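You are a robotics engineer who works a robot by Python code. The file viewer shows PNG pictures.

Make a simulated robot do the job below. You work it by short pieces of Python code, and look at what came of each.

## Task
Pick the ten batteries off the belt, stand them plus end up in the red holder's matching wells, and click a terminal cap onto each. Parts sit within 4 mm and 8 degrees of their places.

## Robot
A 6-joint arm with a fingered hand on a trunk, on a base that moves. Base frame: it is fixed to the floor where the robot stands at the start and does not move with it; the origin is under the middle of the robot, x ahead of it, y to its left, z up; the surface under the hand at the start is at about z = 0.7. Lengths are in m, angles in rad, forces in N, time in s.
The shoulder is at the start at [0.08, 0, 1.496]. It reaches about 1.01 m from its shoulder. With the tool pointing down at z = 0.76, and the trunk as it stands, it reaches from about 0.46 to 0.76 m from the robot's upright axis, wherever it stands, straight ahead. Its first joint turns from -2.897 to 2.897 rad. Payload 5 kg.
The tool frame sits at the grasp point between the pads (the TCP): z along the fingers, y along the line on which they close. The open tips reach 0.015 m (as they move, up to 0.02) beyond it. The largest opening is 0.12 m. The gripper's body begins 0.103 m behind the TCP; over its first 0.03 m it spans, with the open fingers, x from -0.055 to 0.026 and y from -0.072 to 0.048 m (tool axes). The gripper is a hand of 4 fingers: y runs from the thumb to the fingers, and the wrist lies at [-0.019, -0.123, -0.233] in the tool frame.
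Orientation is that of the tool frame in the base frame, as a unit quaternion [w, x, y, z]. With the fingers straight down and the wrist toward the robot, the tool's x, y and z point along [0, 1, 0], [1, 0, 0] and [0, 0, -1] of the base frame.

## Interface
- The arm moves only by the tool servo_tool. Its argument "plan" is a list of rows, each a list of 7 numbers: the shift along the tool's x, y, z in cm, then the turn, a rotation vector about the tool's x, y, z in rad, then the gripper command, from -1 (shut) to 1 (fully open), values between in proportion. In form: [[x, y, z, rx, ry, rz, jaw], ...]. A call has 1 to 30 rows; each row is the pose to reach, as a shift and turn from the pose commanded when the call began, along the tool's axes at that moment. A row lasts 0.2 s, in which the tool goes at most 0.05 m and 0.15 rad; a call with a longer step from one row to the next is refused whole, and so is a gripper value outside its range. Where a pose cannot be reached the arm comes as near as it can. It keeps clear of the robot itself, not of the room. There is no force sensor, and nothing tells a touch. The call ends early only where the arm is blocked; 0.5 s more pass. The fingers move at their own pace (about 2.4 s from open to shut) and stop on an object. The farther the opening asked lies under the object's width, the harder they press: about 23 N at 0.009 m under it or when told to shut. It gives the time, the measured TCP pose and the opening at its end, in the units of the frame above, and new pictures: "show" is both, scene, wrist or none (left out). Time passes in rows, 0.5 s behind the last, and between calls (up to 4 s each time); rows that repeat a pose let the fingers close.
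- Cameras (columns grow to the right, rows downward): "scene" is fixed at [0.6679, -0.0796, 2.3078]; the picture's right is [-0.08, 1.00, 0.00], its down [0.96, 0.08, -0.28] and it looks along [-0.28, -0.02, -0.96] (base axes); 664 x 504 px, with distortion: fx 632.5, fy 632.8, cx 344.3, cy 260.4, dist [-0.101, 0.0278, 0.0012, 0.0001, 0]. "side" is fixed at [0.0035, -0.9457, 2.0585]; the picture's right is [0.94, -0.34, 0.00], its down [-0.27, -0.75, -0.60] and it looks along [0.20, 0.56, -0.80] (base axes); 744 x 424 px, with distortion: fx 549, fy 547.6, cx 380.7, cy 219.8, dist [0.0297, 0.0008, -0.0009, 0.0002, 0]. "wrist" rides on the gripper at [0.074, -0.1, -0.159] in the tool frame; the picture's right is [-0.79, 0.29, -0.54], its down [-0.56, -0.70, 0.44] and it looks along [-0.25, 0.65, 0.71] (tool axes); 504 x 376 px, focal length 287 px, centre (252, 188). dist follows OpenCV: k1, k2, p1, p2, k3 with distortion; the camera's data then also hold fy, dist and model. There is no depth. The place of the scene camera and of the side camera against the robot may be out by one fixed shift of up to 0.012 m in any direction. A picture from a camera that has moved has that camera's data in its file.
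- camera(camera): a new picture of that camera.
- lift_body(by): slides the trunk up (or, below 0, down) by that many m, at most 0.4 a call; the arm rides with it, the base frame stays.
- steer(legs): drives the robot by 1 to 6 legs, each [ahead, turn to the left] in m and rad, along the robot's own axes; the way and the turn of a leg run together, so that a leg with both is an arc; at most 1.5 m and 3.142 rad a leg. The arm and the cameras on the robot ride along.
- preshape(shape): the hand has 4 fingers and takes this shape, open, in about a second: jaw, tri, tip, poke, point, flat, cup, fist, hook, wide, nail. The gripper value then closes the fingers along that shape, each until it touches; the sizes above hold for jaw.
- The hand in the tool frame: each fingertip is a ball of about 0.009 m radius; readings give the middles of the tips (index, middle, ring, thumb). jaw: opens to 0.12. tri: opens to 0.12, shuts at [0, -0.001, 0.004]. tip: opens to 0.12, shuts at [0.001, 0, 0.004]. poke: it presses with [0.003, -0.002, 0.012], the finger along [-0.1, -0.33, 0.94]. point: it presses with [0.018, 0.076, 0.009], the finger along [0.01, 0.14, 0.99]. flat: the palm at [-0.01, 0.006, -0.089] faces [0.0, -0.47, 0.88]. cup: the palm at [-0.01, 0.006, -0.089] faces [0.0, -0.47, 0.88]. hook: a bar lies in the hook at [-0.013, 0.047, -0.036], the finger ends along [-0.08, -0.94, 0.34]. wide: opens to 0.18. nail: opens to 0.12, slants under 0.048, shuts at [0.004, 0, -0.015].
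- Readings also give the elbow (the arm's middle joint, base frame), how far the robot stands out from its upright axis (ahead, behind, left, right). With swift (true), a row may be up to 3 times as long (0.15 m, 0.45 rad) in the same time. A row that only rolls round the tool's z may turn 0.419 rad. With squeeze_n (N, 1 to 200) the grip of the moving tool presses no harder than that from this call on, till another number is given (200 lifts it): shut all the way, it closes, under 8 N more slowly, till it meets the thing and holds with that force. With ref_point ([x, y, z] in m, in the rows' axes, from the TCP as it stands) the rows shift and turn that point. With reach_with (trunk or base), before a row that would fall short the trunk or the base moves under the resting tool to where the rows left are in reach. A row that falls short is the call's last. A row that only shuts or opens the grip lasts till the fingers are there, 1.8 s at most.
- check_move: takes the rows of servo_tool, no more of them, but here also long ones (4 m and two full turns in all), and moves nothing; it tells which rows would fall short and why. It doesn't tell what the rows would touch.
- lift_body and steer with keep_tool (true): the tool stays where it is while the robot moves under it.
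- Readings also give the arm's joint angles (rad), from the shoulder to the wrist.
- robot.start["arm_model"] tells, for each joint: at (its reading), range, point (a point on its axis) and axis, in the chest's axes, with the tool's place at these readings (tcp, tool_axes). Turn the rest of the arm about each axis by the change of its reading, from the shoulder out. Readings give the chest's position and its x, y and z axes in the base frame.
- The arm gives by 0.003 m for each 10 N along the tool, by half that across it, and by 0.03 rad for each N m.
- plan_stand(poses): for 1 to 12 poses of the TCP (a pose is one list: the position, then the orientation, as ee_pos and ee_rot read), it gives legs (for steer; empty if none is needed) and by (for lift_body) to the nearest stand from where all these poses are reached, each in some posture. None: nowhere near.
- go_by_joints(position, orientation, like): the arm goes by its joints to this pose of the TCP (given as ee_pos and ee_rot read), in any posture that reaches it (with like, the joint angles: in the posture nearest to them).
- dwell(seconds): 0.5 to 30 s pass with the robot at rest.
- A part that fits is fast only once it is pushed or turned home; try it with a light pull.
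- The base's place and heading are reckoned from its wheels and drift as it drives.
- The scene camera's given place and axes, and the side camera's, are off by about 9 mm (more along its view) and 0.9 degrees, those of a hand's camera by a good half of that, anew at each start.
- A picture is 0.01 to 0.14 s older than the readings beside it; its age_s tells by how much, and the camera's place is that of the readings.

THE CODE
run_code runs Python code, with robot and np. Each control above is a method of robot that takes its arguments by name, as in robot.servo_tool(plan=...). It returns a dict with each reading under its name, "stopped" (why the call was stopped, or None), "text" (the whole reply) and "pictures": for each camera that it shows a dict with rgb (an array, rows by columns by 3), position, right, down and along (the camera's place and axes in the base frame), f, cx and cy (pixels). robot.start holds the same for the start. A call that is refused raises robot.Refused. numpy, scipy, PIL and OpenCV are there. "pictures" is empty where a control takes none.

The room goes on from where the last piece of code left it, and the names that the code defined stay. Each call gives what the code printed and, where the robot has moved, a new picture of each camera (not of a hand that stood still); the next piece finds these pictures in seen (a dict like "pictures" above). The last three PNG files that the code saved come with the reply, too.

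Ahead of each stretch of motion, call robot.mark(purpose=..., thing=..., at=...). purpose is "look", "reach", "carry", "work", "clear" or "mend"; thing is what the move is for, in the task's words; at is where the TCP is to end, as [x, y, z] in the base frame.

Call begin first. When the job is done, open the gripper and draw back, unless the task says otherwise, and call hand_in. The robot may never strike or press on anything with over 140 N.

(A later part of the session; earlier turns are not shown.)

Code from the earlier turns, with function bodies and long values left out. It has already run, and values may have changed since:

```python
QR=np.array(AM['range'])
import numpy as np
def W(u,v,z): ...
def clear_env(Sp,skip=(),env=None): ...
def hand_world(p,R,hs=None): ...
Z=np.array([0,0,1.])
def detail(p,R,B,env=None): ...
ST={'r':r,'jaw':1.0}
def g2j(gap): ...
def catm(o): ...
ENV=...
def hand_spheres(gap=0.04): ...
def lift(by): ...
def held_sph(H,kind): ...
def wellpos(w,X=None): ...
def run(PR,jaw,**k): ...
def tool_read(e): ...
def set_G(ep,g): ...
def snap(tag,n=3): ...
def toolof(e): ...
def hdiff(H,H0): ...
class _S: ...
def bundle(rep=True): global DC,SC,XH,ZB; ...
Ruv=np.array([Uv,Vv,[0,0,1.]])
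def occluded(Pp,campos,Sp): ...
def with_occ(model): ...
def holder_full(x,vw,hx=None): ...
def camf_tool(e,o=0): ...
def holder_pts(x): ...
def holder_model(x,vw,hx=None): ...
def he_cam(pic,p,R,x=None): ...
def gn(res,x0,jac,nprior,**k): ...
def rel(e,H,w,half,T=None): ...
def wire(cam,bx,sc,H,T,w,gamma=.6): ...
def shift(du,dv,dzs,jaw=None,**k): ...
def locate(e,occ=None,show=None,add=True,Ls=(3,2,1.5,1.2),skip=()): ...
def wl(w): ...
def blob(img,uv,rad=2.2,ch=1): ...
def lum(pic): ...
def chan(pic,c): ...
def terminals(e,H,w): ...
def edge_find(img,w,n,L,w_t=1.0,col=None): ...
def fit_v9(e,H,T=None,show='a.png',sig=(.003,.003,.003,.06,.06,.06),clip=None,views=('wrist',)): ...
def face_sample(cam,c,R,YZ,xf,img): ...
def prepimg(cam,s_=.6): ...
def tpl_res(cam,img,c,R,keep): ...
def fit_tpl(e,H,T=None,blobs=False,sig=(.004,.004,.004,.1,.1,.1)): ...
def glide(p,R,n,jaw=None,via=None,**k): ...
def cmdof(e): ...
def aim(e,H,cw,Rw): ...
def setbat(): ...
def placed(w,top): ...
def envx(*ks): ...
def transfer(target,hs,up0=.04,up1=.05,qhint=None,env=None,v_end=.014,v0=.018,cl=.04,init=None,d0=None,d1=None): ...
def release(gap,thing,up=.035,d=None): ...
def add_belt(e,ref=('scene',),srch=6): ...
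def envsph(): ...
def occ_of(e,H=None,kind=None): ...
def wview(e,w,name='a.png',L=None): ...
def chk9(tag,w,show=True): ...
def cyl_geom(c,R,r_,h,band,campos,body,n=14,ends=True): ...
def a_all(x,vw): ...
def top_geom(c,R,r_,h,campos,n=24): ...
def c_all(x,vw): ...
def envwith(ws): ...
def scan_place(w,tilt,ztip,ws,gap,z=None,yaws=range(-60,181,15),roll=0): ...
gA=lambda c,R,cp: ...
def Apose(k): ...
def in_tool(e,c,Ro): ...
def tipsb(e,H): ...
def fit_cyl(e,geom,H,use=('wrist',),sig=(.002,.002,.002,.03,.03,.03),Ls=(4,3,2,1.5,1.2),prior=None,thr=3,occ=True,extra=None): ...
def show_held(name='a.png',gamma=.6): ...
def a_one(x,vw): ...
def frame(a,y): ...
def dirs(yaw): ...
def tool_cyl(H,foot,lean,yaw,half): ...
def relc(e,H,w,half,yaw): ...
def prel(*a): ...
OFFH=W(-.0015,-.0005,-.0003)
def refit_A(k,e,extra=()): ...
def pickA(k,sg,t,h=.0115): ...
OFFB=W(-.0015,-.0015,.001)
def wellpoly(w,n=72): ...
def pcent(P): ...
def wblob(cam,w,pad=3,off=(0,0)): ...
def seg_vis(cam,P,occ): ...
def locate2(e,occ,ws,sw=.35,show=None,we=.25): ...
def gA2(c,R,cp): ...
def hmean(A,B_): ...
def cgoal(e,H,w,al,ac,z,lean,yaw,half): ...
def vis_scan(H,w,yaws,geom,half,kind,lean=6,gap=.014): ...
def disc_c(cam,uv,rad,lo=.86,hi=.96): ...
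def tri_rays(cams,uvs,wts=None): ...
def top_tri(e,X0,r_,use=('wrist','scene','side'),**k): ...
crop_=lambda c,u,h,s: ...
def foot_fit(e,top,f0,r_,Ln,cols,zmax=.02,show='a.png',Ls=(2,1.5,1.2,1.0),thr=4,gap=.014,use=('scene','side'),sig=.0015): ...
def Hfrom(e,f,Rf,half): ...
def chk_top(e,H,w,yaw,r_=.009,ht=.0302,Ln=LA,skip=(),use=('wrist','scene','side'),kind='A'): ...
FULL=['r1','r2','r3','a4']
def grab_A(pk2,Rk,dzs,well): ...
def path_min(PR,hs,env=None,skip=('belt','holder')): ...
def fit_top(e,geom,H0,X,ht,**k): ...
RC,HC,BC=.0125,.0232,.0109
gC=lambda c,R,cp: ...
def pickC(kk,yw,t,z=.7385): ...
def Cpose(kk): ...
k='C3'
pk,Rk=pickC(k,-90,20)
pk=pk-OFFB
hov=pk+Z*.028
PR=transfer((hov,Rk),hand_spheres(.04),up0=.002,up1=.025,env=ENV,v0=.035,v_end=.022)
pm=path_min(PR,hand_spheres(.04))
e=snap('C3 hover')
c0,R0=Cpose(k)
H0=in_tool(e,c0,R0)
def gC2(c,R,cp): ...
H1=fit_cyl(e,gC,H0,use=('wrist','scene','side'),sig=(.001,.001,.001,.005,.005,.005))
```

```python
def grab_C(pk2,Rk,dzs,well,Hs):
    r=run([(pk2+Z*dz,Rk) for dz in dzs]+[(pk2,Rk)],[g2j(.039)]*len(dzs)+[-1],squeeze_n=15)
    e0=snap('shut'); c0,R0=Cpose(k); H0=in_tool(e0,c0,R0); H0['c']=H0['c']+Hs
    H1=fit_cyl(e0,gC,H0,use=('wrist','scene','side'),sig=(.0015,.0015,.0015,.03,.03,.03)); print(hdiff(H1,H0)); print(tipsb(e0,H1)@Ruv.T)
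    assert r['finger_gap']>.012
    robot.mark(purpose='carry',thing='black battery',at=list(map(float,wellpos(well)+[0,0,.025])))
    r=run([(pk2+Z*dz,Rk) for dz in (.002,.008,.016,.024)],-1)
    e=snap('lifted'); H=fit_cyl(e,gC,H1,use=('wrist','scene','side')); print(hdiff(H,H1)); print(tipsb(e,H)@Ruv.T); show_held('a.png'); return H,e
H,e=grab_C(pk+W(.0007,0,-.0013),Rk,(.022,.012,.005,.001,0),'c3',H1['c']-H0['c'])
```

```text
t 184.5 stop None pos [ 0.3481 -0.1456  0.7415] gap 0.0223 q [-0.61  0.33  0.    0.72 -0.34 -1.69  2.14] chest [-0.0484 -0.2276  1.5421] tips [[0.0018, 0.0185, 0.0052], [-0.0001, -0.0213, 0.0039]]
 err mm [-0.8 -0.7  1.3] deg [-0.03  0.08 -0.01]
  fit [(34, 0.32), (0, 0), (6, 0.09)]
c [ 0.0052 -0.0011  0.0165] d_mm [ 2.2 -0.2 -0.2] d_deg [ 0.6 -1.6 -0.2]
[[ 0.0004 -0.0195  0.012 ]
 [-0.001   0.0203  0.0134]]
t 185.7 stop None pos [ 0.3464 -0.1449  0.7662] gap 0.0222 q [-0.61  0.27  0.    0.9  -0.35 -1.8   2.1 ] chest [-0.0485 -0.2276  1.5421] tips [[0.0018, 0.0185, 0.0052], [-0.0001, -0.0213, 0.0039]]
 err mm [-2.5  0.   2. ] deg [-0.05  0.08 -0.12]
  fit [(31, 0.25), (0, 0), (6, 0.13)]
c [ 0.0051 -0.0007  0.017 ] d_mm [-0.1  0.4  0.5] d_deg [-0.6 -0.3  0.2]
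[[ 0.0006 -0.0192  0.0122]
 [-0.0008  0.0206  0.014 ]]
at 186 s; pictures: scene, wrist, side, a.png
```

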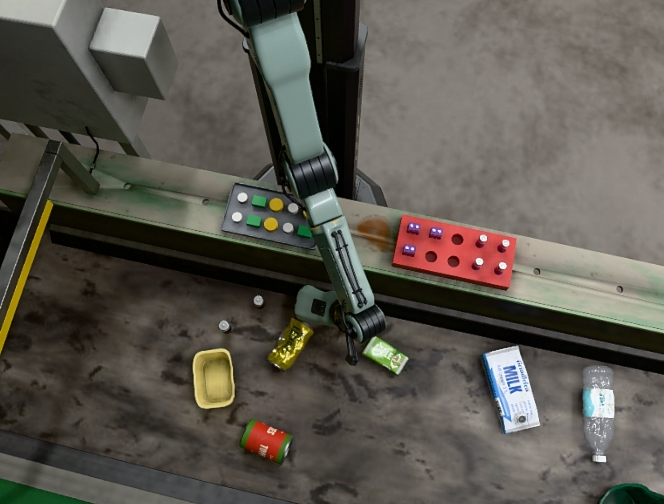

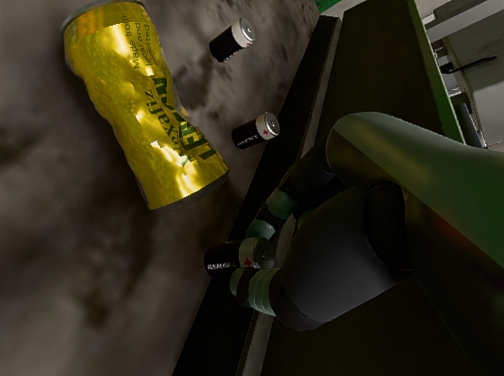

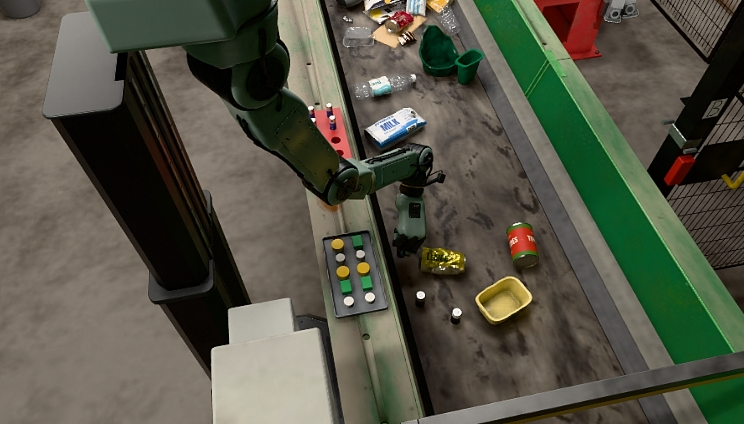

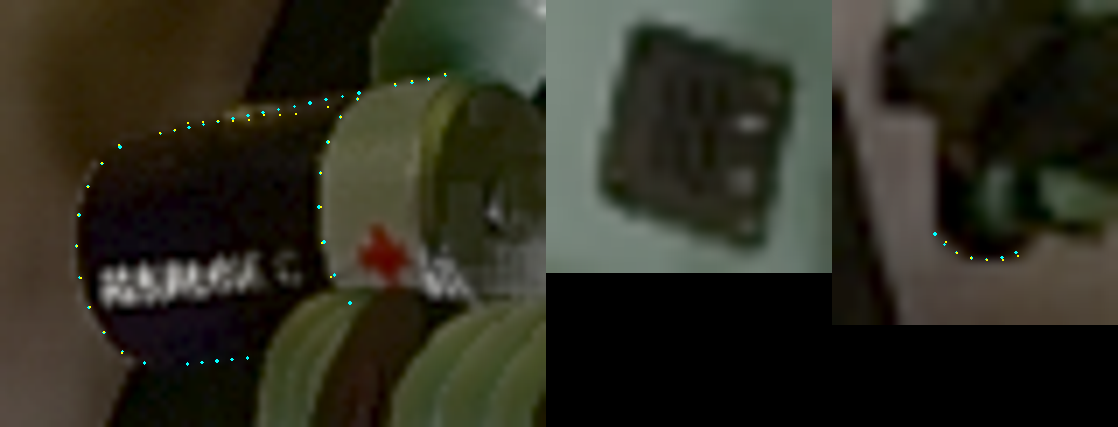

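```python
ENV.pop('C3',None); HELD=H; FC=.0238
def clr_scan(H,w,yaws,half,gap):
    for yw in yaws:
        o=[]
        for lean,z,g in ((5,0,gap),(0,-.02,gap),(0,-.02,gap+.011)):
            c=clear_env(hand_world(*tool_cyl(H,wellpos(w)+Z*z,lean,yw,half),hand_spheres(g)),skip=('holder',)); o.append('%.1f %s/%d'%(1000*c[0],c[1],c[2]))
        print(yw,o)
clr_scan(H,'c3',range(15,51,5),FC,.022)
yaw=30; w='c3'; d,y=dirs(yaw)
pt,Rt=tool_cyl(H,wellpos(w)-d*.0015+Z*.006,5,yaw,FC); pt=pt-OFFH
hs=np.r_[hand_spheres(.022),held_sph(H,'C')]
PR=transfer((pt,Rt),hs,up0=.025,up1=.05,v0=.03,d0=W(.01,0,.025)); print(len(PR),path_min(PR,hs))
```

```text
15 ['31.0 in_a2/12', '24.5 in_a2/15', '26.3 in_a2/15']
20 ['28.4 in_a2/12', '21.0 in_a2/15', '22.7 in_a2/15']
25 ['25.7 in_a2/12', '17.5 in_a2/15', '19.1 in_a2/15']
30 ['23.0 in_a2/12', '14.0 in_a2/15', '15.6 in_a2/15']
35 ['20.3 in_a2/12', '10.6 in_a2/15', '12.1 in_a2/15']
40 ['17.6 in_a2/12', '7.3 in_a2/15', '8.7 in_a2/15']
45 ['14.9 in_a2/12', '4.2 in_a2/15', '5.3 in_a2/13']
50 ['12.3 in_a2/12', '1.0 in_a2/13', '1.6 in_a2/13']
  q goal [-1.44  0.05  0.    1.85 -0.63 -1.62  0.72] cost 0.19 rows 24 arm (0.102, 'ledge', 8, 0) hand (0.003, 'holder', 54, 23) col 0.056 jm 0.12 q4min 0.92 |q6|min 1.62
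  mid-path rows 80 arm (0.107, 'in_r2', 8, 21) hand (0.023, 'skirt', 54, 0) col 0.057 jm 0.12 q4min 1.00 |q6|min 1.73
24 (0.012779033466977964, 'skirt', 54, 0)
at 186 s; pictures: none, as the robot has not moved
```

```python
r=run(PR,-1)
def meas_C(tag,H0,show=True):
    e=snap(tag); locate(e,occ_of(e,H0,'C'),skip=tuple(FULL)+(w,),add=False,show='c.png' if show else None)
    H=fit_cyl(e,gC,H0,use=('wrist','scene','side'),Ls=(3,2,1.5,1.2)); print(hdiff(H,H0)); print(prel(e,H,w,FC,yaw))
    if show: show_held('a.png'); wview(e,w,'b.png')
    return H,e
H0=H; H,e=meas_C('C3 hover',H0)
H2=fit_cyl(e,gC,H0,use=('wrist',),Ls=(3,2,1.5,1.2)); print(prel(e,H2,w,FC,yaw),prel(e,H0,w,FC,yaw))
```

```text
t 190.8 stop None pos [0.2559 0.1595 0.977 ] gap 0.0212 q [-1.44  0.05  0.    1.84 -0.64 -1.62  0.73] chest [-0.0484 -0.2273  1.5421] tips [[0.0012, 0.0193, 0.0045], [0.0011, -0.0205, 0.0039]]
 err mm [-1.8  1.3 -0.8] deg [-0.23 -0.14 -0.22]
  locate n 173 corr mm [-0.8  0.3  0.9] [ 0.5 -1.3  1.5] sd [0.07 0.11 0.11] tool-cmd [-2.   0.7  0.7]
  fit [(39, 0.26), (0, 0), (34, 0.3)]
c [0.0053 0.0003 0.0179] d_mm [0.3 1.  0.9] d_deg [-0.3  0.1  0.1]
foot along,across,z mm [-2.7  1.4  6.1] lean [ 4.9 -0.4]
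  fit [(38, 0.21)]
foot along,across,z mm [-3.9  0.5  8.3] lean [ 4.4 -1.2] foot along,across,z mm [-2.6  0.3  7. ] lean [ 4.7 -0.1]
at 191 s; pictures: scene, wrist, side, c.png, a.png, b.png
```

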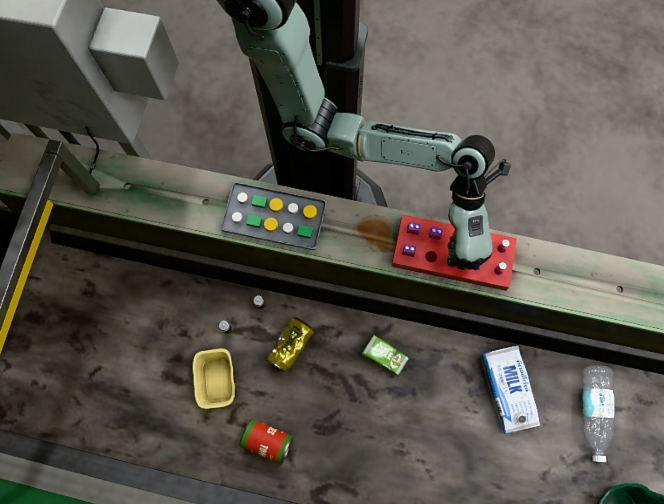

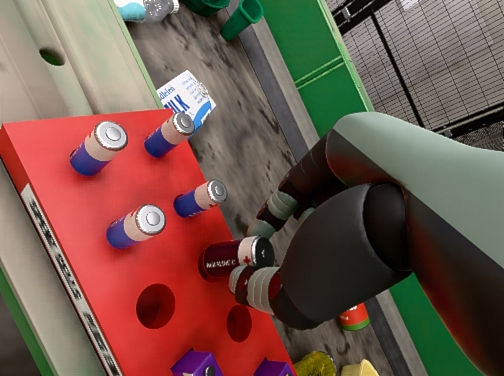

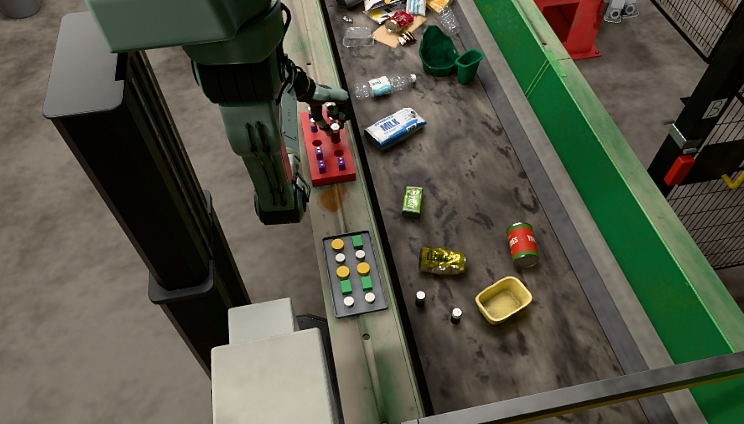

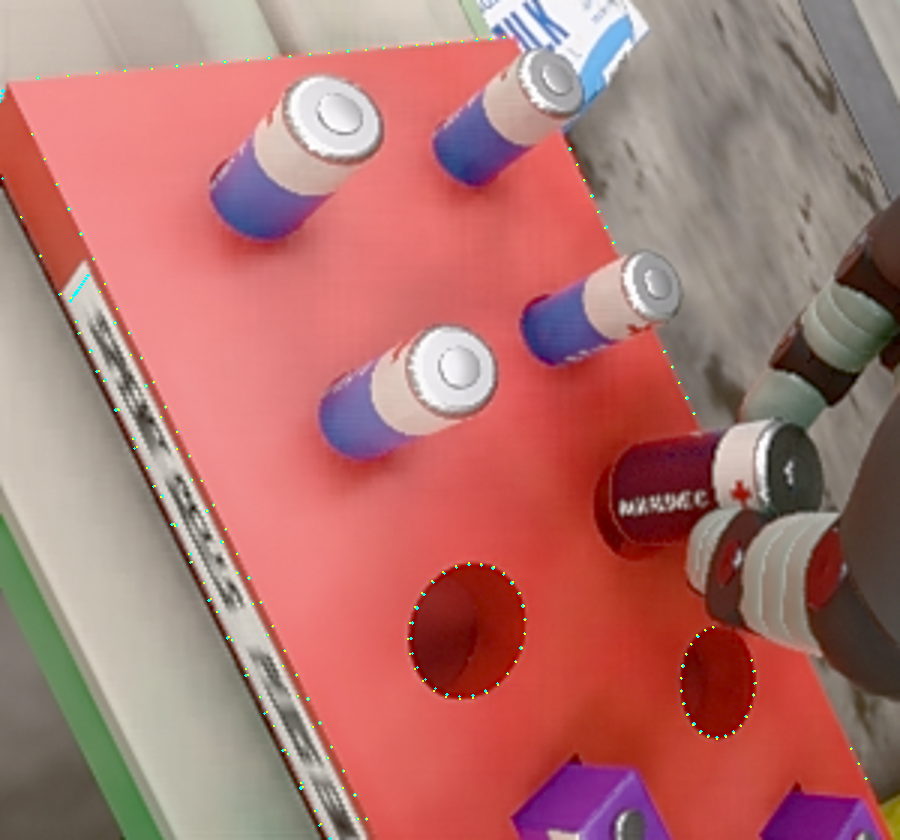

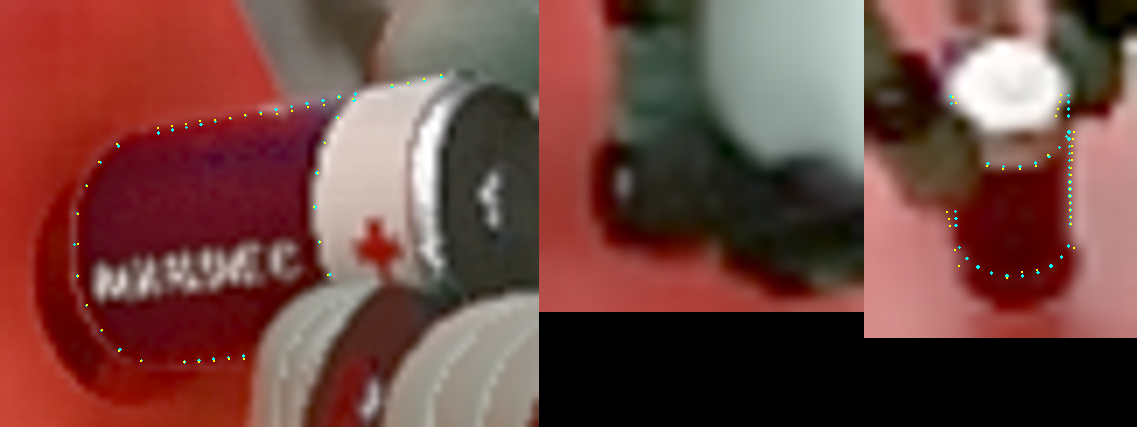

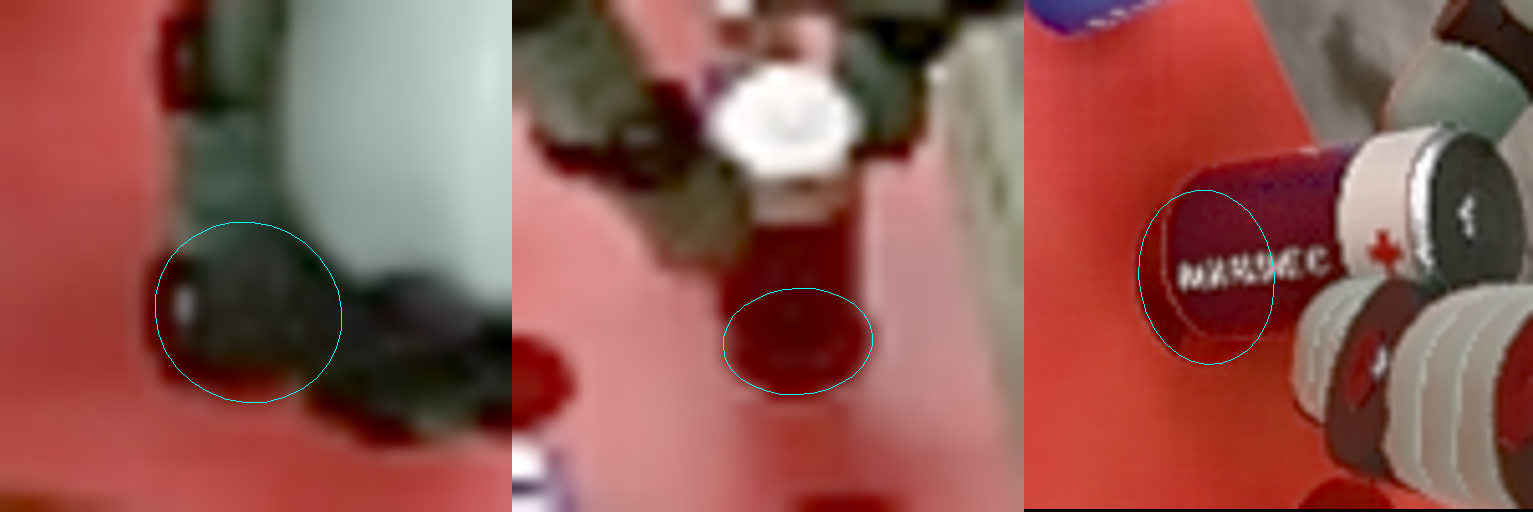

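```python
H=dict(c=.8*H['c']+.2*H0['c'],R=H['R'])
SEQC=[(-1.2,0,3.5,5),(-1.4,0,1.4,5),(-1.4,0,-.7,5),(.2,0,-1.1,5),(1.0,0,-2,4.5),(.6,0,-3.8,3),(.1,0,-6.5,1)]
PR=[cgoal(e,H,w,*s,yaw,FC) for s in SEQC]; eh=e; Hh=H
r=run(PR,-1)
e=snap('C3 in 6'); locate(e,occ_of(e,H,'C'),skip=tuple(FULL)+(w,),add=False)
def gCtop(c,R,cp):
    o=list(gC(c,R,cp)); v=o[2].copy(); v[-10:]=False; v[:4]=False; v[18:22]=False; o[2]=v; return tuple(o)
H1=fit_cyl(e,gCtop,H,use=('wrist','side'),Ls=(3,2,1.5,1.2),sig=(.001,.001,.001,.03,.03,.03)); print(hdiff(H1,H)); print(prel(e,H1,w,FC,yaw)); wview(e,w,'b.png')
```

```text
t 192.5 stop None pos [0.2557 0.1581 0.9662] gap 0.0213 q [-1.46  0.08  0.    1.77 -0.67 -1.63  0.73] chest [-0.0484 -0.2271  1.5421] tips [[0.0012, 0.0193, 0.0045], [0.0005, -0.0206, 0.0026]]
 err mm [-1.1  0.2  1. ] deg [-0.07  0.13 -0.32]
  locate n 169 corr mm [-0.4  0.1  0.7] [ 1.  -2.1  2.7] sd [0.06 0.1  0.11] tool-cmd [-1.4  0.   1.1]
  fit [(21, 0.18), (20, 0.19)]
c [0.0048 0.0007 0.0183] d_mm [-0.4  0.6  0.6] d_deg [ 1.2  0.3 -0.4]
foot along,across,z mm [ 1.2  0.1 -6.5] lean [1.6 1.5]
at 193 s; pictures: scene, wrist, side, b.png
```

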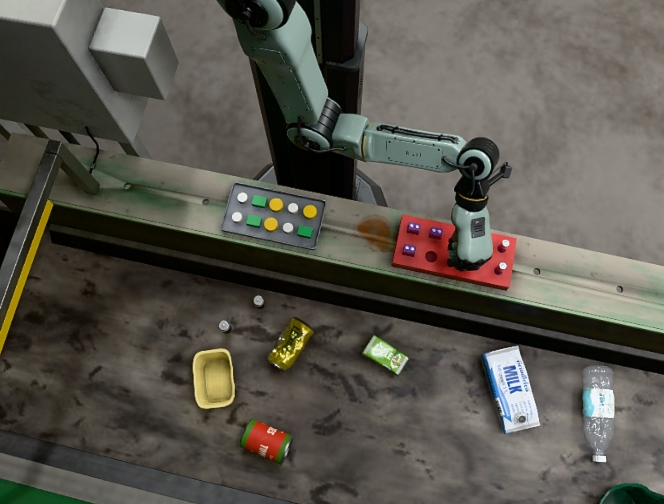

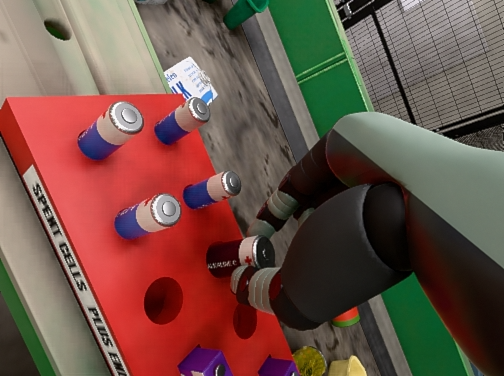

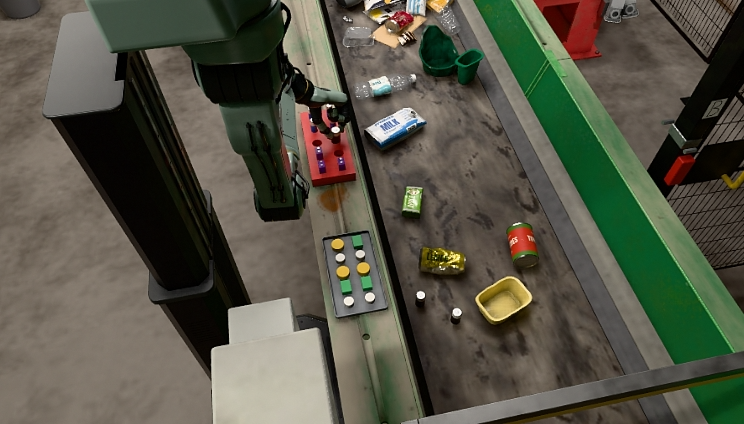

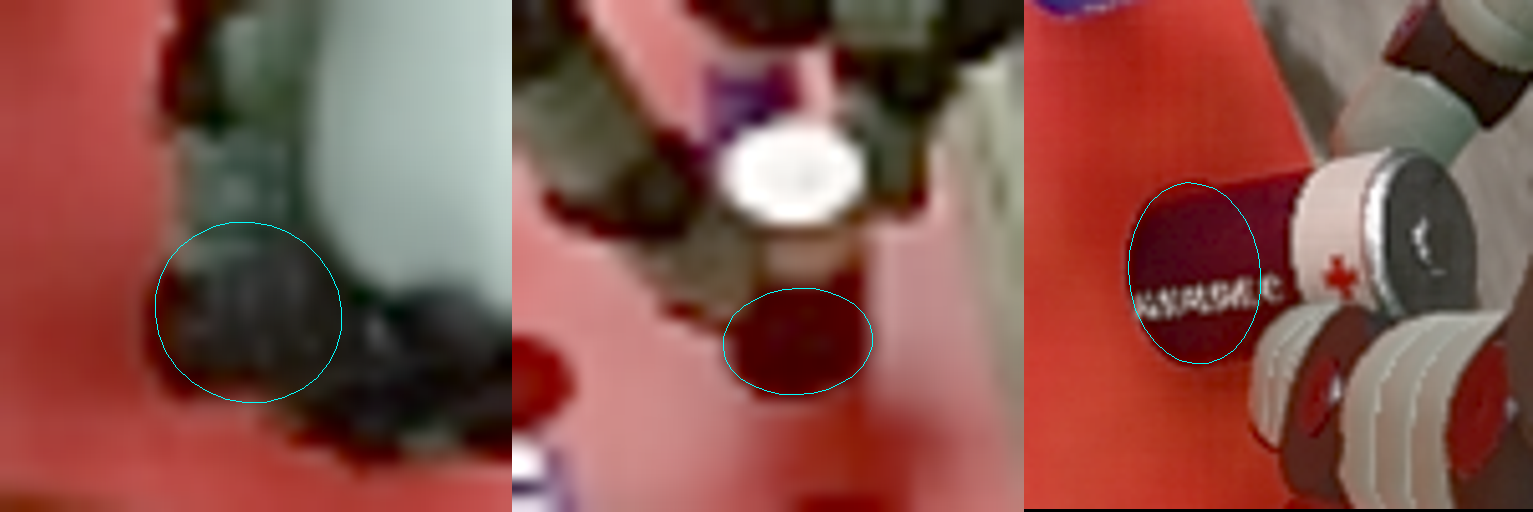

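```python
SEQC2=[(-.3,-.2,-9.5,.3),(-.6,-.4,-13.5,0),(-.6,-.4,-17,0),(-.6,-.4,-19.5,0)]
r=run([cgoal(eh,Hh,w,*s,yaw,FC) for s in SEQC2],-1)
e=snap('C3 down'); locate(e,occ_of(e,H,'C'),skip=tuple(FULL)+(w,),add=False); print(prel(e,H,w,FC,yaw))
assert relc(e,H,w,FC,yaw)[0][2]<-.017
release(.035,'black battery',up=.03); placed(w,.96); FULL.append(w)
k='C2'; pk,Rk=pickC(k,-90,20,z=.7375); pk=pk-OFFB; hov=pk+Z*.028; print(detail(pk,Rk,ST['base']))
PR=transfer((hov,Rk),hand_spheres(.04),up0=.015,up1=.025,env=ENV,v0=.03,v_end=.022); print(len(PR)); print(path_min(PR,hand_spheres(.04)))
```

```text
t 193.8 stop None pos [0.2534 0.1592 0.9522] gap 0.0213 q [-1.48  0.08  0.    1.72 -0.69 -1.61  0.75] chest [-0.0482 -0.2274  1.5421] tips [[0.0012, 0.0193, 0.0045], [0.0005, -0.0206, 0.0026]]
 err mm [-2.5  0.1  0. ] deg [-0.11 -0.11 -0.42]
  locate n 169 corr mm [-0.2  0.4  0.6] [ 0.  -1.   1.9] sd [0.06 0.08 0.11] tool-cmd [-1.5  0.1  0.5]
foot along,across,z mm [  0.   -0.3 -19.7] lean [ 0.1 -0. ]
t 195.9 stop None pos [0.2542 0.161  0.9826] gap 0.0343 q [-1.47  0.09  0.    1.79 -0.69 -1.68  0.7 ] chest [-0.0484 -0.2274  1.5421] tips [[-0.0009, 0.0274, 0.0047], [-0.0004, -0.0278, 0.0044]]
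 err mm [-1.7  1.9  0.4] deg [ 0.05 -0.08 -0.41]
sc 1.85 z 1.54 q [-0.26  0.16  0.    0.97 -0.53 -1.64  1.82] env 0.077 tray/12 col 0.085
  q goal [-0.26  0.12  0.    1.13 -0.54 -1.73  1.77] cost 0.24 rows 21 arm (0.087, 'tray', 12, 20) hand (0.011, 'C2', 9, 20) col 0.056 jm 0.15 q4min 1.13 |q6|min 1.69
  mid-path rows 80 arm (0.098, 'tray', 12, 79) hand (0.026, 'in_c3', 0, 1) col 0.056 jm 0.15 q4min 1.24 |q6|min 1.71
21
(0.01148793622582551, 'C2', 9, 20)
at 196 s; pictures: scene, wrist, side
```

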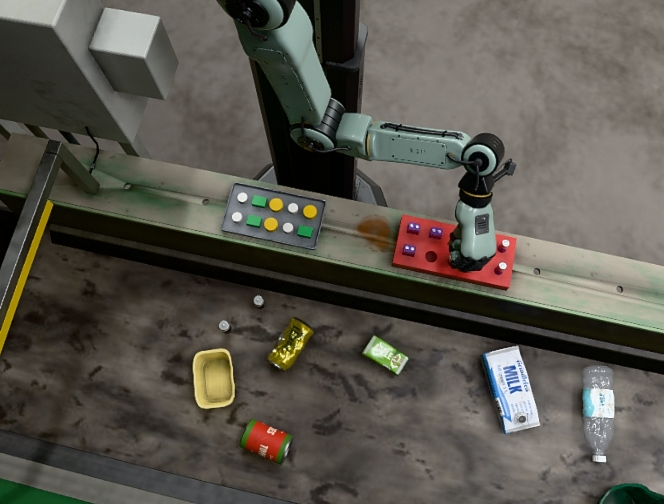

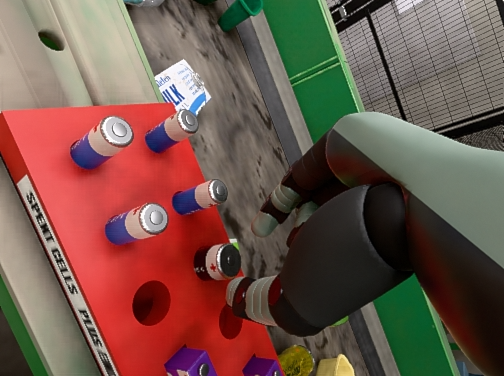

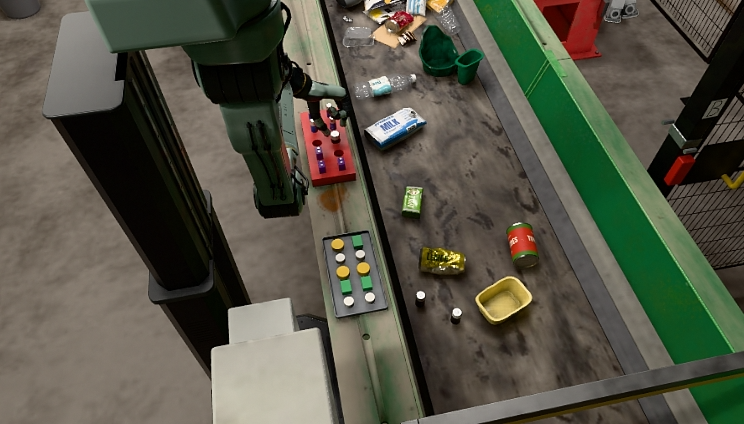

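```python
eC3=snap('c3 placed')
robot.mark(purpose='reach',thing='black battery',at=list(map(float,pk)))
r=run(PR,g2j(.039))
def hover_C():
    e=snap(k+' hover'); c0,R0=Cpose(k); H0=in_tool(e,c0,R0)
    H1=fit_cyl(e,gC,H0,use=('wrist','scene','side'),sig=(.001,.001,.001,.005,.005,.005)); print(hdiff(H1,H0)); p_,R_=toolof(e); ft=np.array(e['r']['fingertips'])[[0,3]]
    print('tips rel centre uvz',np.round(1000*(ft-H1['c'])@R_.T@Ruv.T,1)); show_held('a.png')
    print('tool-cmd',1000*Ruv@(toolof(e)[0]-e['cmd'][0]), 'fit corr', -1000*Ruv@toolof(e)[1]@(H1['c']-H0['c'])); return e,H0,H1
e,H0,H1=hover_C()
```

```text
t 200.6 stop None pos [ 0.3466 -0.2984  0.7712] gap 0.0365 q [-0.26  0.12  0.    1.12 -0.54 -1.73  1.77] chest [-0.0486 -0.2276  1.5421] tips [[-0.0001, 0.0277, 0.0045], [-0.0005, -0.0301, 0.0038]]
 err mm [-0.6 -0.5  2.7] deg [-0.15 -0.03  0.01]
  fit [(44, 0.4), (0, 0), (14, 0.2)]
c [ 0.0144 -0.0002  0.0447] d_mm [ 0.4 -0.5  0.9] d_deg [-0.3 -0.3  0.1]
tips rel centre uvz [[  0.2 -27.7  42.8]
 [  0.   30.1  43.4]]
tool-cmd [-0.4074 -0.0314  1.3091] fit corr [-0.0858 -0.4796  0.9673]
at 201 s; pictures: scene, wrist, side, a.png
```

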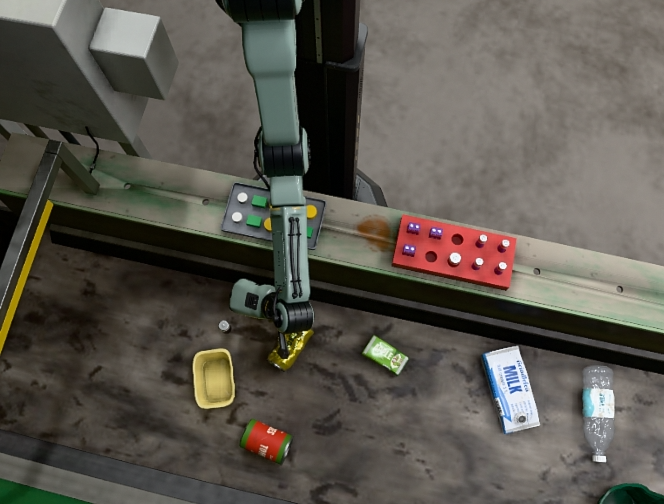

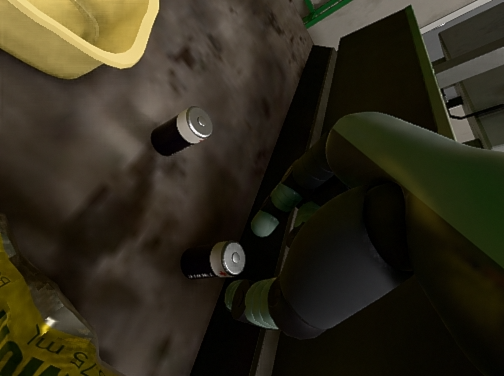

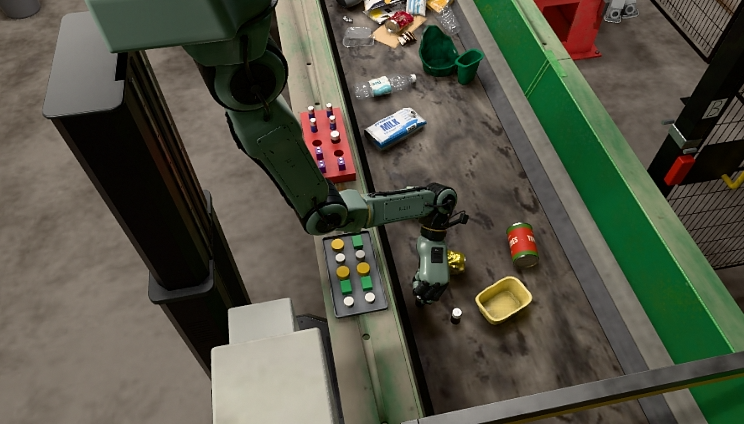

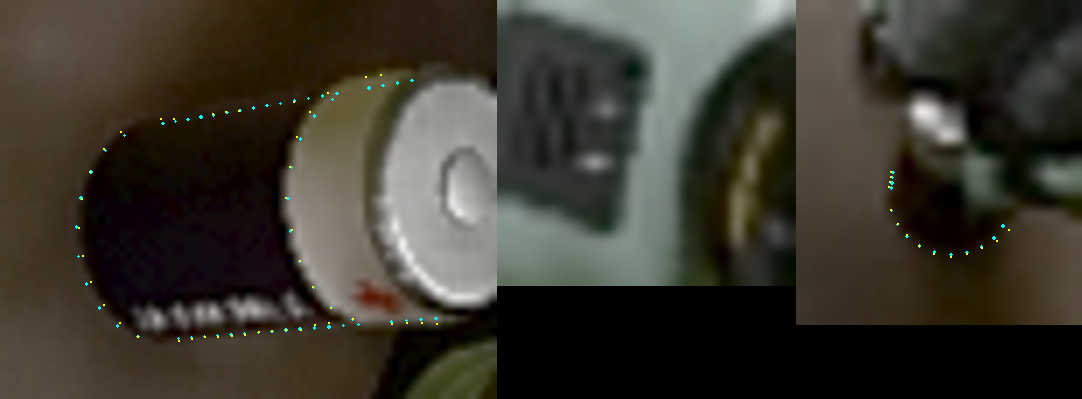

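```python
H,e=grab_C(pk+W(0,0,-.0003),Rk,(.022,.012,.005,.001,0),'c1',H1['c']-H0['c'])
ENV.pop('C2',None); HELD=H
clr_scan(H,'c1',range(25,56,5),FC,.022)
```

```text
t 203.3 stop None pos [ 0.3457 -0.2983  0.7428] gap 0.0201 q [-0.26  0.16  0.    0.97 -0.54 -1.64  1.83] chest [-0.0483 -0.2276  1.5421] tips [[0.0024, 0.0177, 0.0055], [0.0001, -0.0208, 0.0031]]
 err mm [-1.5 -0.4  2.6] deg [-0.15 -0.03  0.01]
  fit [(27, 0.32), (0, 0), (3, 0.56)]
c [0.0064 0.001  0.0188] d_mm [ 0.5  1.6 -0.3] d_deg [-2.1  1.6  0.8]
[[ 0.0011 -0.0171  0.0132]
 [-0.0001  0.0212  0.0176]]
t 204.5 stop None pos [ 0.3456 -0.2987  0.7655] gap 0.0199 q [-0.26  0.12  0.    1.1  -0.54 -1.71  1.78] chest [-0.0484 -0.2276  1.5421] tips [[0.0024, 0.0177, 0.0055], [0.0001, -0.0208, 0.0031]]
 err mm [-1.6 -0.8  1.3] deg [-0.15 -0.03  0.01]
  fit [(37, 0.21), (0, 0), (0, 0)]
c [ 0.0062 -0.0015  0.0163] d_mm [-0.2 -2.6 -2.5] d_deg [ 2.9 -3.9 -1. ]
[[-0.0004 -0.019   0.0118]
 [-0.0018  0.0195  0.0141]]
25 ['18.3 in_r2/0', '7.1 in_r3/3', '2.9 in_r3/3']
30 ['17.0 in_r2/0', '7.9 in_r3/3', '3.8 in_r3/3']
35 ['15.8 in_r2/0', '8.9 in_r3/3', '5.2 in_r3/3']
40 ['14.7 in_r2/0', '9.2 in_c3/12', '7.1 in_r3/3']
45 ['13.9 in_r2/0', '6.5 in_c3/12', '6.1 in_c3/12']
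50 ['13.2 in_r2/0', '3.9 in_c3/12', '2.8 in_c3/12']
55 ['12.6 in_r2/0', '1.7 in_c3/12', '-0.4 in_c3/12']
at 205 s; pictures: scene, wrist, side, a.png
```

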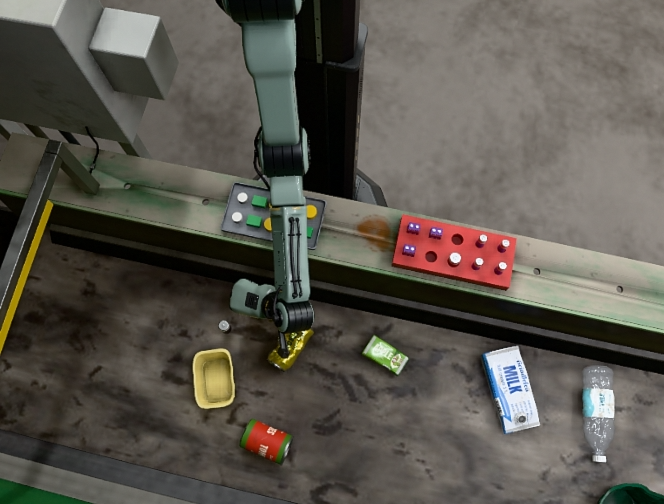

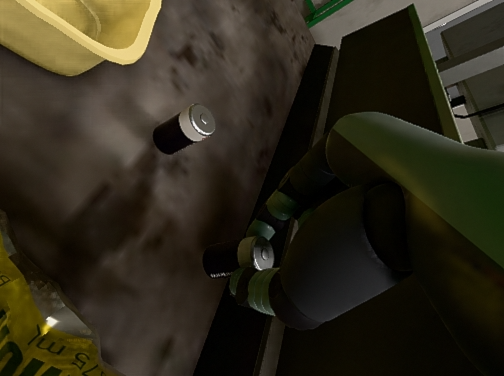

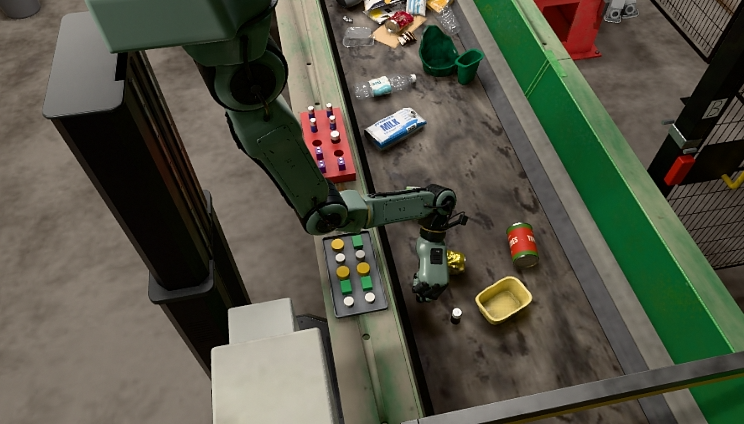

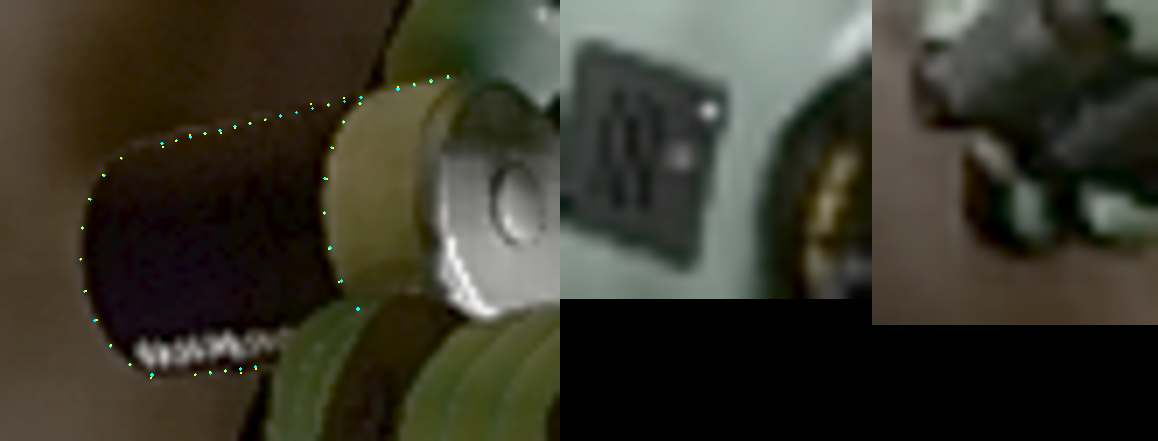

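```python
yaw=40; w='c1'; d,y=dirs(yaw)
Hp=dict(c=np.array([.0055,-.0005,.0176]),R=hmean(H,Hh)['R'])
pt,Rt=tool_cyl(Hp,wellpos(w)-d*.001+Z*.0055,5,yaw,FC); pt=pt-OFFH
hs=np.r_[hand_spheres(.022),held_sph(H,'C')]
PR=transfer((pt,Rt),hs,up0=.025,up1=.045,v0=.03,d0=W(.005,0,.025)); pm=path_min(PR,hs); print(len(PR),pm); assert pm[0]>.008
r=run(PR,-1)
H0=Hp; H,e=meas_C('C2 hover',H0)
H2=fit_cyl(e,gC,H0,use=('wrist',),Ls=(3,2,1.5,1.2)); print(prel(e,H2,w,FC,yaw),prel(e,H0,w,FC,yaw))
```

```text
q goal [-1.39 -0.13  0.    2.04 -0.56 -1.5   0.55] cost 0.24 rows 25 arm (0.088, 'tray', 12, 0) hand (0.003, 'holder', 54, 24) col 0.046 jm 0.15 q4min 1.13 |q6|min 1.50
  mid-path rows 80 arm (0.098, 'tray', 12, 0) hand (0.034, 'in_r2', 54, 74) col 0.048 jm 0.15 q4min 1.21 |q6|min 1.62
25 (0.01939360680915051, 'in_r2', 0, 24)
t 209.9 stop None pos [0.2505 0.1069 0.9784] gap 0.0199 q [-1.39 -0.13  0.    2.03 -0.56 -1.5   0.54] chest [-0.0484 -0.2276  1.5421] tips [[0.0024, 0.0177, 0.0055], [0.0001, -0.0208, 0.0031]]
 err mm [-0.8  0.8  0.3] deg [-0.15  0.29 -0.03]
  locate n 196 corr mm [-0.2 -0.3  1.1] [-0.1 -1.4  1.6] sd [0.07 0.13 0.15] tool-cmd [-0.8 -0.2  1.1]
  fit [(39, 0.38), (0, 0), (27, 0.26)]
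c [ 0.0062 -0.0009  0.017 ] d_mm [ 0.7 -0.4 -0.6] d_deg [ 0.4 -0.8 -0.1]
foot along,across,z mm [-1.2  0.   7.3] lean [4.2 0.6]
  fit [(40, 0.21)]
foot along,across,z mm [-2.7 -1.4 10.3] lean [ 3.6 -0.3] foot along,across,z mm [-0.7  0.6  6.9] lean [5.  0.2]
at 210 s; pictures: scene, wrist, side, c.png, a.png, b.png
```

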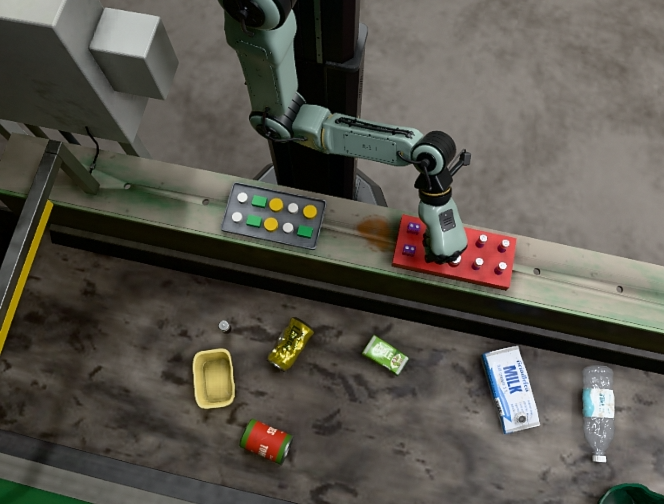

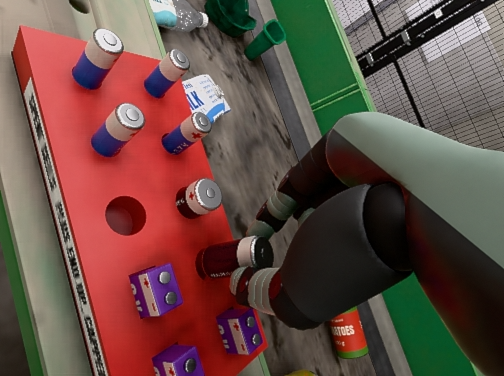

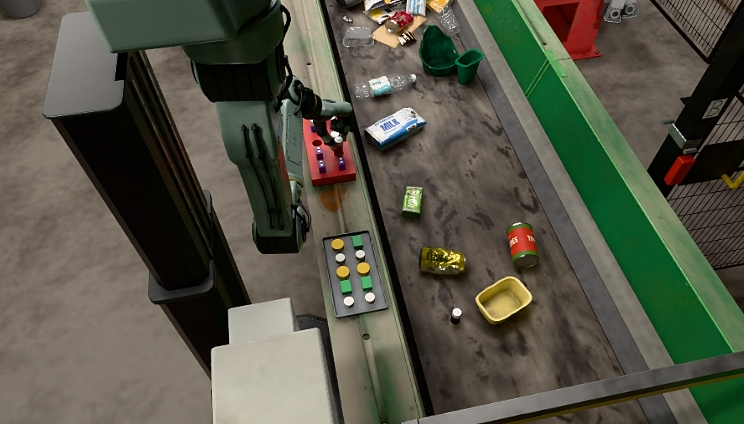

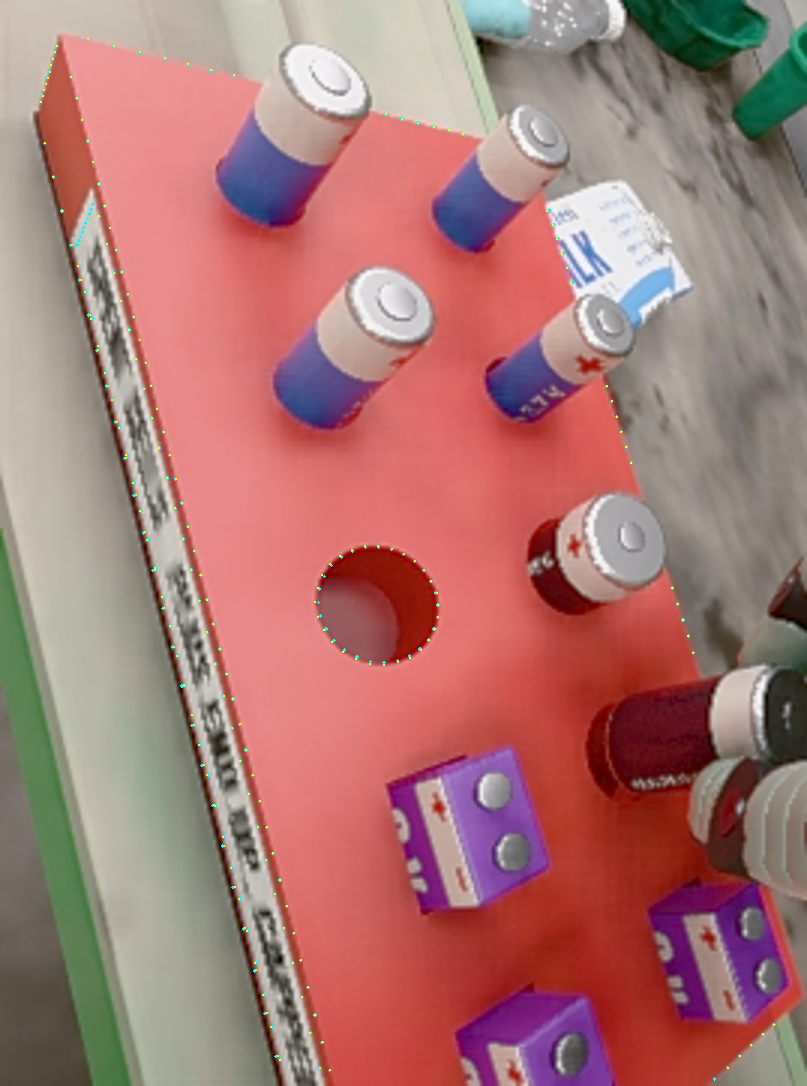

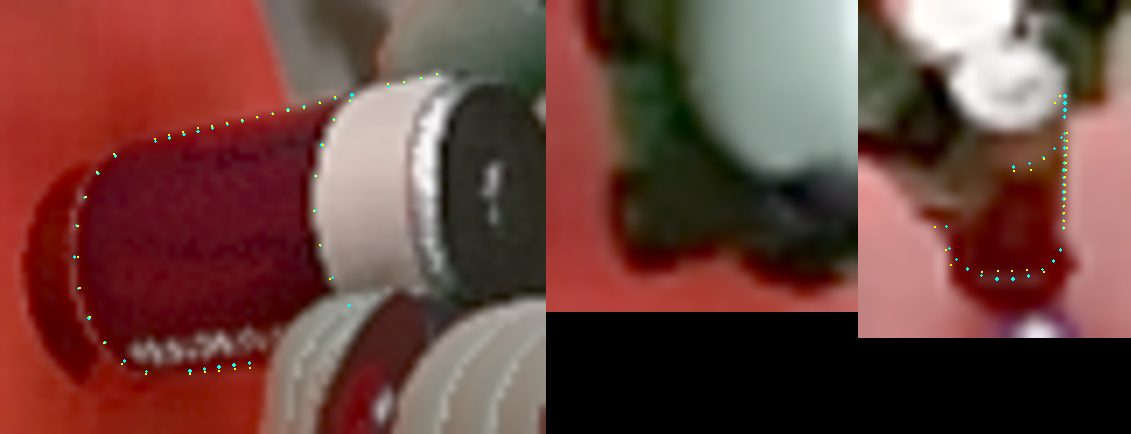

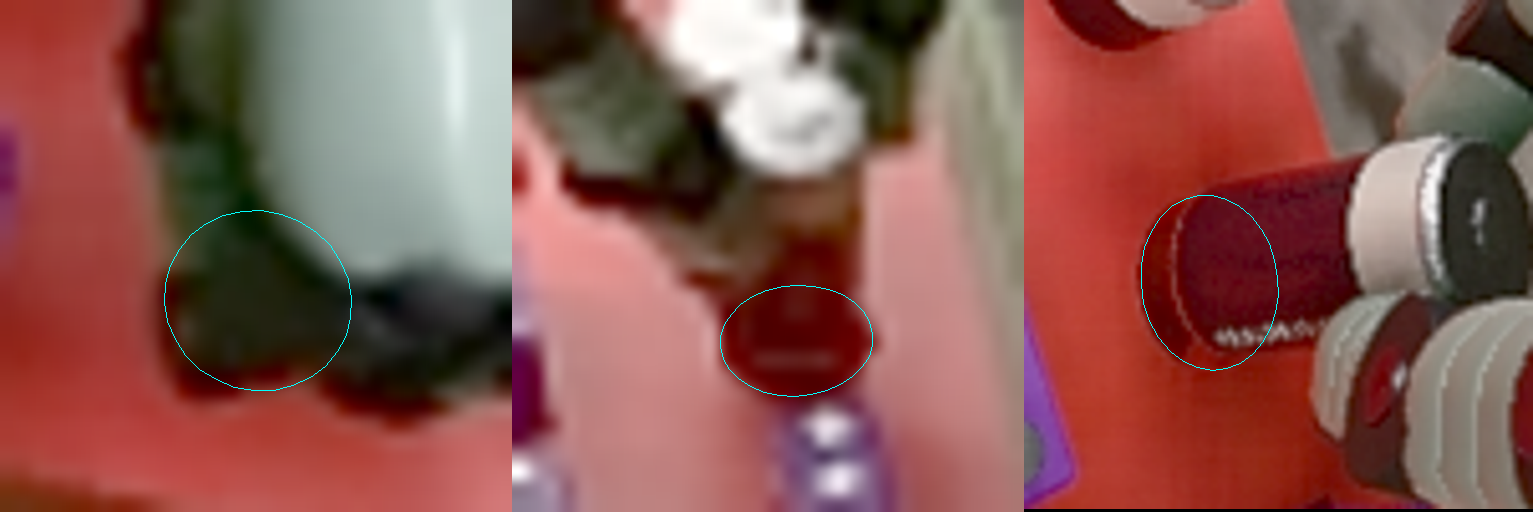

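```python
def insert_C(e,H):
    r=run([cgoal(e,H,w,*s,yaw,FC) for s in SEQC],-1)
    e1=snap('C in 6'); locate(e1,occ_of(e1,H,'C'),skip=tuple(FULL)+(w,),add=False)
    H1=fit_cyl(e1,gCtop,H,use=('wrist','side'),Ls=(3,2,1.5,1.2),sig=(.001,.001,.001,.03,.03,.03)); print(hdiff(H1,H)); print(prel(e1,H1,w,FC,yaw)); wview(e1,w,'b.png')
    if relc(e1,H1,w,FC,yaw)[0][2]>-.0045: print('NOT IN'); return e1,False
    r=run([cgoal(e,H,w,*s,yaw,FC) for s in SEQC2],-1)
    e2=snap('C down'); locate(e2,occ_of(e2,H,'C'),skip=tuple(FULL)+(w,),add=False); print(prel(e2,H,w,FC,yaw))
    return e2,relc(e2,H,w,FC,yaw)[0][2]<-.017
H=dict(c=.6*H['c']+.4*H0['c'],R=H['R']); SEQC2=[(-.2,0,-9.5,.3),(-.4,-.1,-13.5,0),(-.4,-.1,-17,0),(-.4,-.1,-19.3,0)]
eh=e;Hh=H; e,ok=insert_C(e,H); print(ok)
if ok:
    release(.034,'black battery',up=.03); placed(w,.96); FULL.append(w)
    k='C1'; pk,Rk=pickC(k,-90,17,z=.7375); pk=pk-OFFB; hov=pk+Z*.028; print(detail(pk,Rk,ST['base']))
    PR=transfer((hov,Rk),hand_spheres(.04),up0=.015,up1=.025,env=ENV,v0=.03,v_end=.022); print(len(PR)); print(path_min(PR,hand_spheres(.04)))
```

```text
t 211.6 stop None pos [0.2482 0.1079 0.9657] gap 0.0199 q [-1.43 -0.12  0.    1.97 -0.62 -1.49  0.58] chest [-0.0483 -0.2274  1.5421] tips [[0.0024, 0.0177, 0.0055], [0.0001, -0.0208, 0.0031]]
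 err mm [-1.8  1.   1.1] deg [ 0.12 -0.11  0.1 ]
  locate n 189 corr mm [-0.3  0.1  0.2] [ 1.1 -1.2  0.9] sd [0.07 0.11 0.14] tool-cmd [-1.4  0.5  0.7]
  fit [(22, 0.2), (14, 0.07)]
c [ 0.0059 -0.0005  0.0182] d_mm [0.  0.3 1. ] d_deg [ 0.8  0.2 -0.3]
foot along,across,z mm [-0.7  0.2 -7.8] lean [1.2 0.5]
t 212.8 stop None pos [0.2469 0.1095 0.9524] gap 0.0198 q [-1.44 -0.11  0.    1.93 -0.63 -1.47  0.6 ] chest [-0.0481 -0.2274  1.5421] tips [[0.0013, 0.0186, 0.0048], [0.0001, -0.0208, 0.0031]]
 err mm [-2.4  1.7  0.6] deg [ 0.09  0.24 -0.01]
  locate n 173 corr mm [ 1.1 -0.1 -0. ] [ 0.4 -1.4  1.5] sd [0.07 0.11 0.14] tool-cmd [-1.6  0.6  1.2]
foot along,across,z mm [ -1.7  -0.2 -19.2] lean [ 0.2 -0.1]
True
t 215.1 stop None pos [0.2477 0.1087 0.9815] gap 0.0325 q [-1.44 -0.1   0.    2.   -0.64 -1.54  0.55] chest [-0.0484 -0.2275  1.5421] tips [[0.0008, 0.0256, 0.0048], [-0.0004, -0.0274, 0.0045]]
 err mm [-1.6  0.8 -0.3] deg [-0.24 -0.11 -0.05]
sc 1.52 z 1.54 q [-0.07  0.35  0.    0.71 -0.63 -1.44  1.76] env 0.121 tray/11 col 0.107
  q goal [-0.07  0.28  0.    0.91 -0.62 -1.54  1.68] cost 0.29 rows 22 arm (0.118, 'tray', 11, 17) hand (0.011, 'C1', 9, 21) col 0.048 jm 0.19 q4min 0.91 |q6|min 1.54
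  mid-path rows 80 arm (0.117, 'tray', 11, 67) hand (0.024, 'in_c1', 0, 0) col 0.048 jm 0.19 q4min 1.04 |q6|min 1.59
22
(0.011475805942377132, 'C1', 9, 21)
at 215 s; pictures: scene, wrist, side, b.png
```

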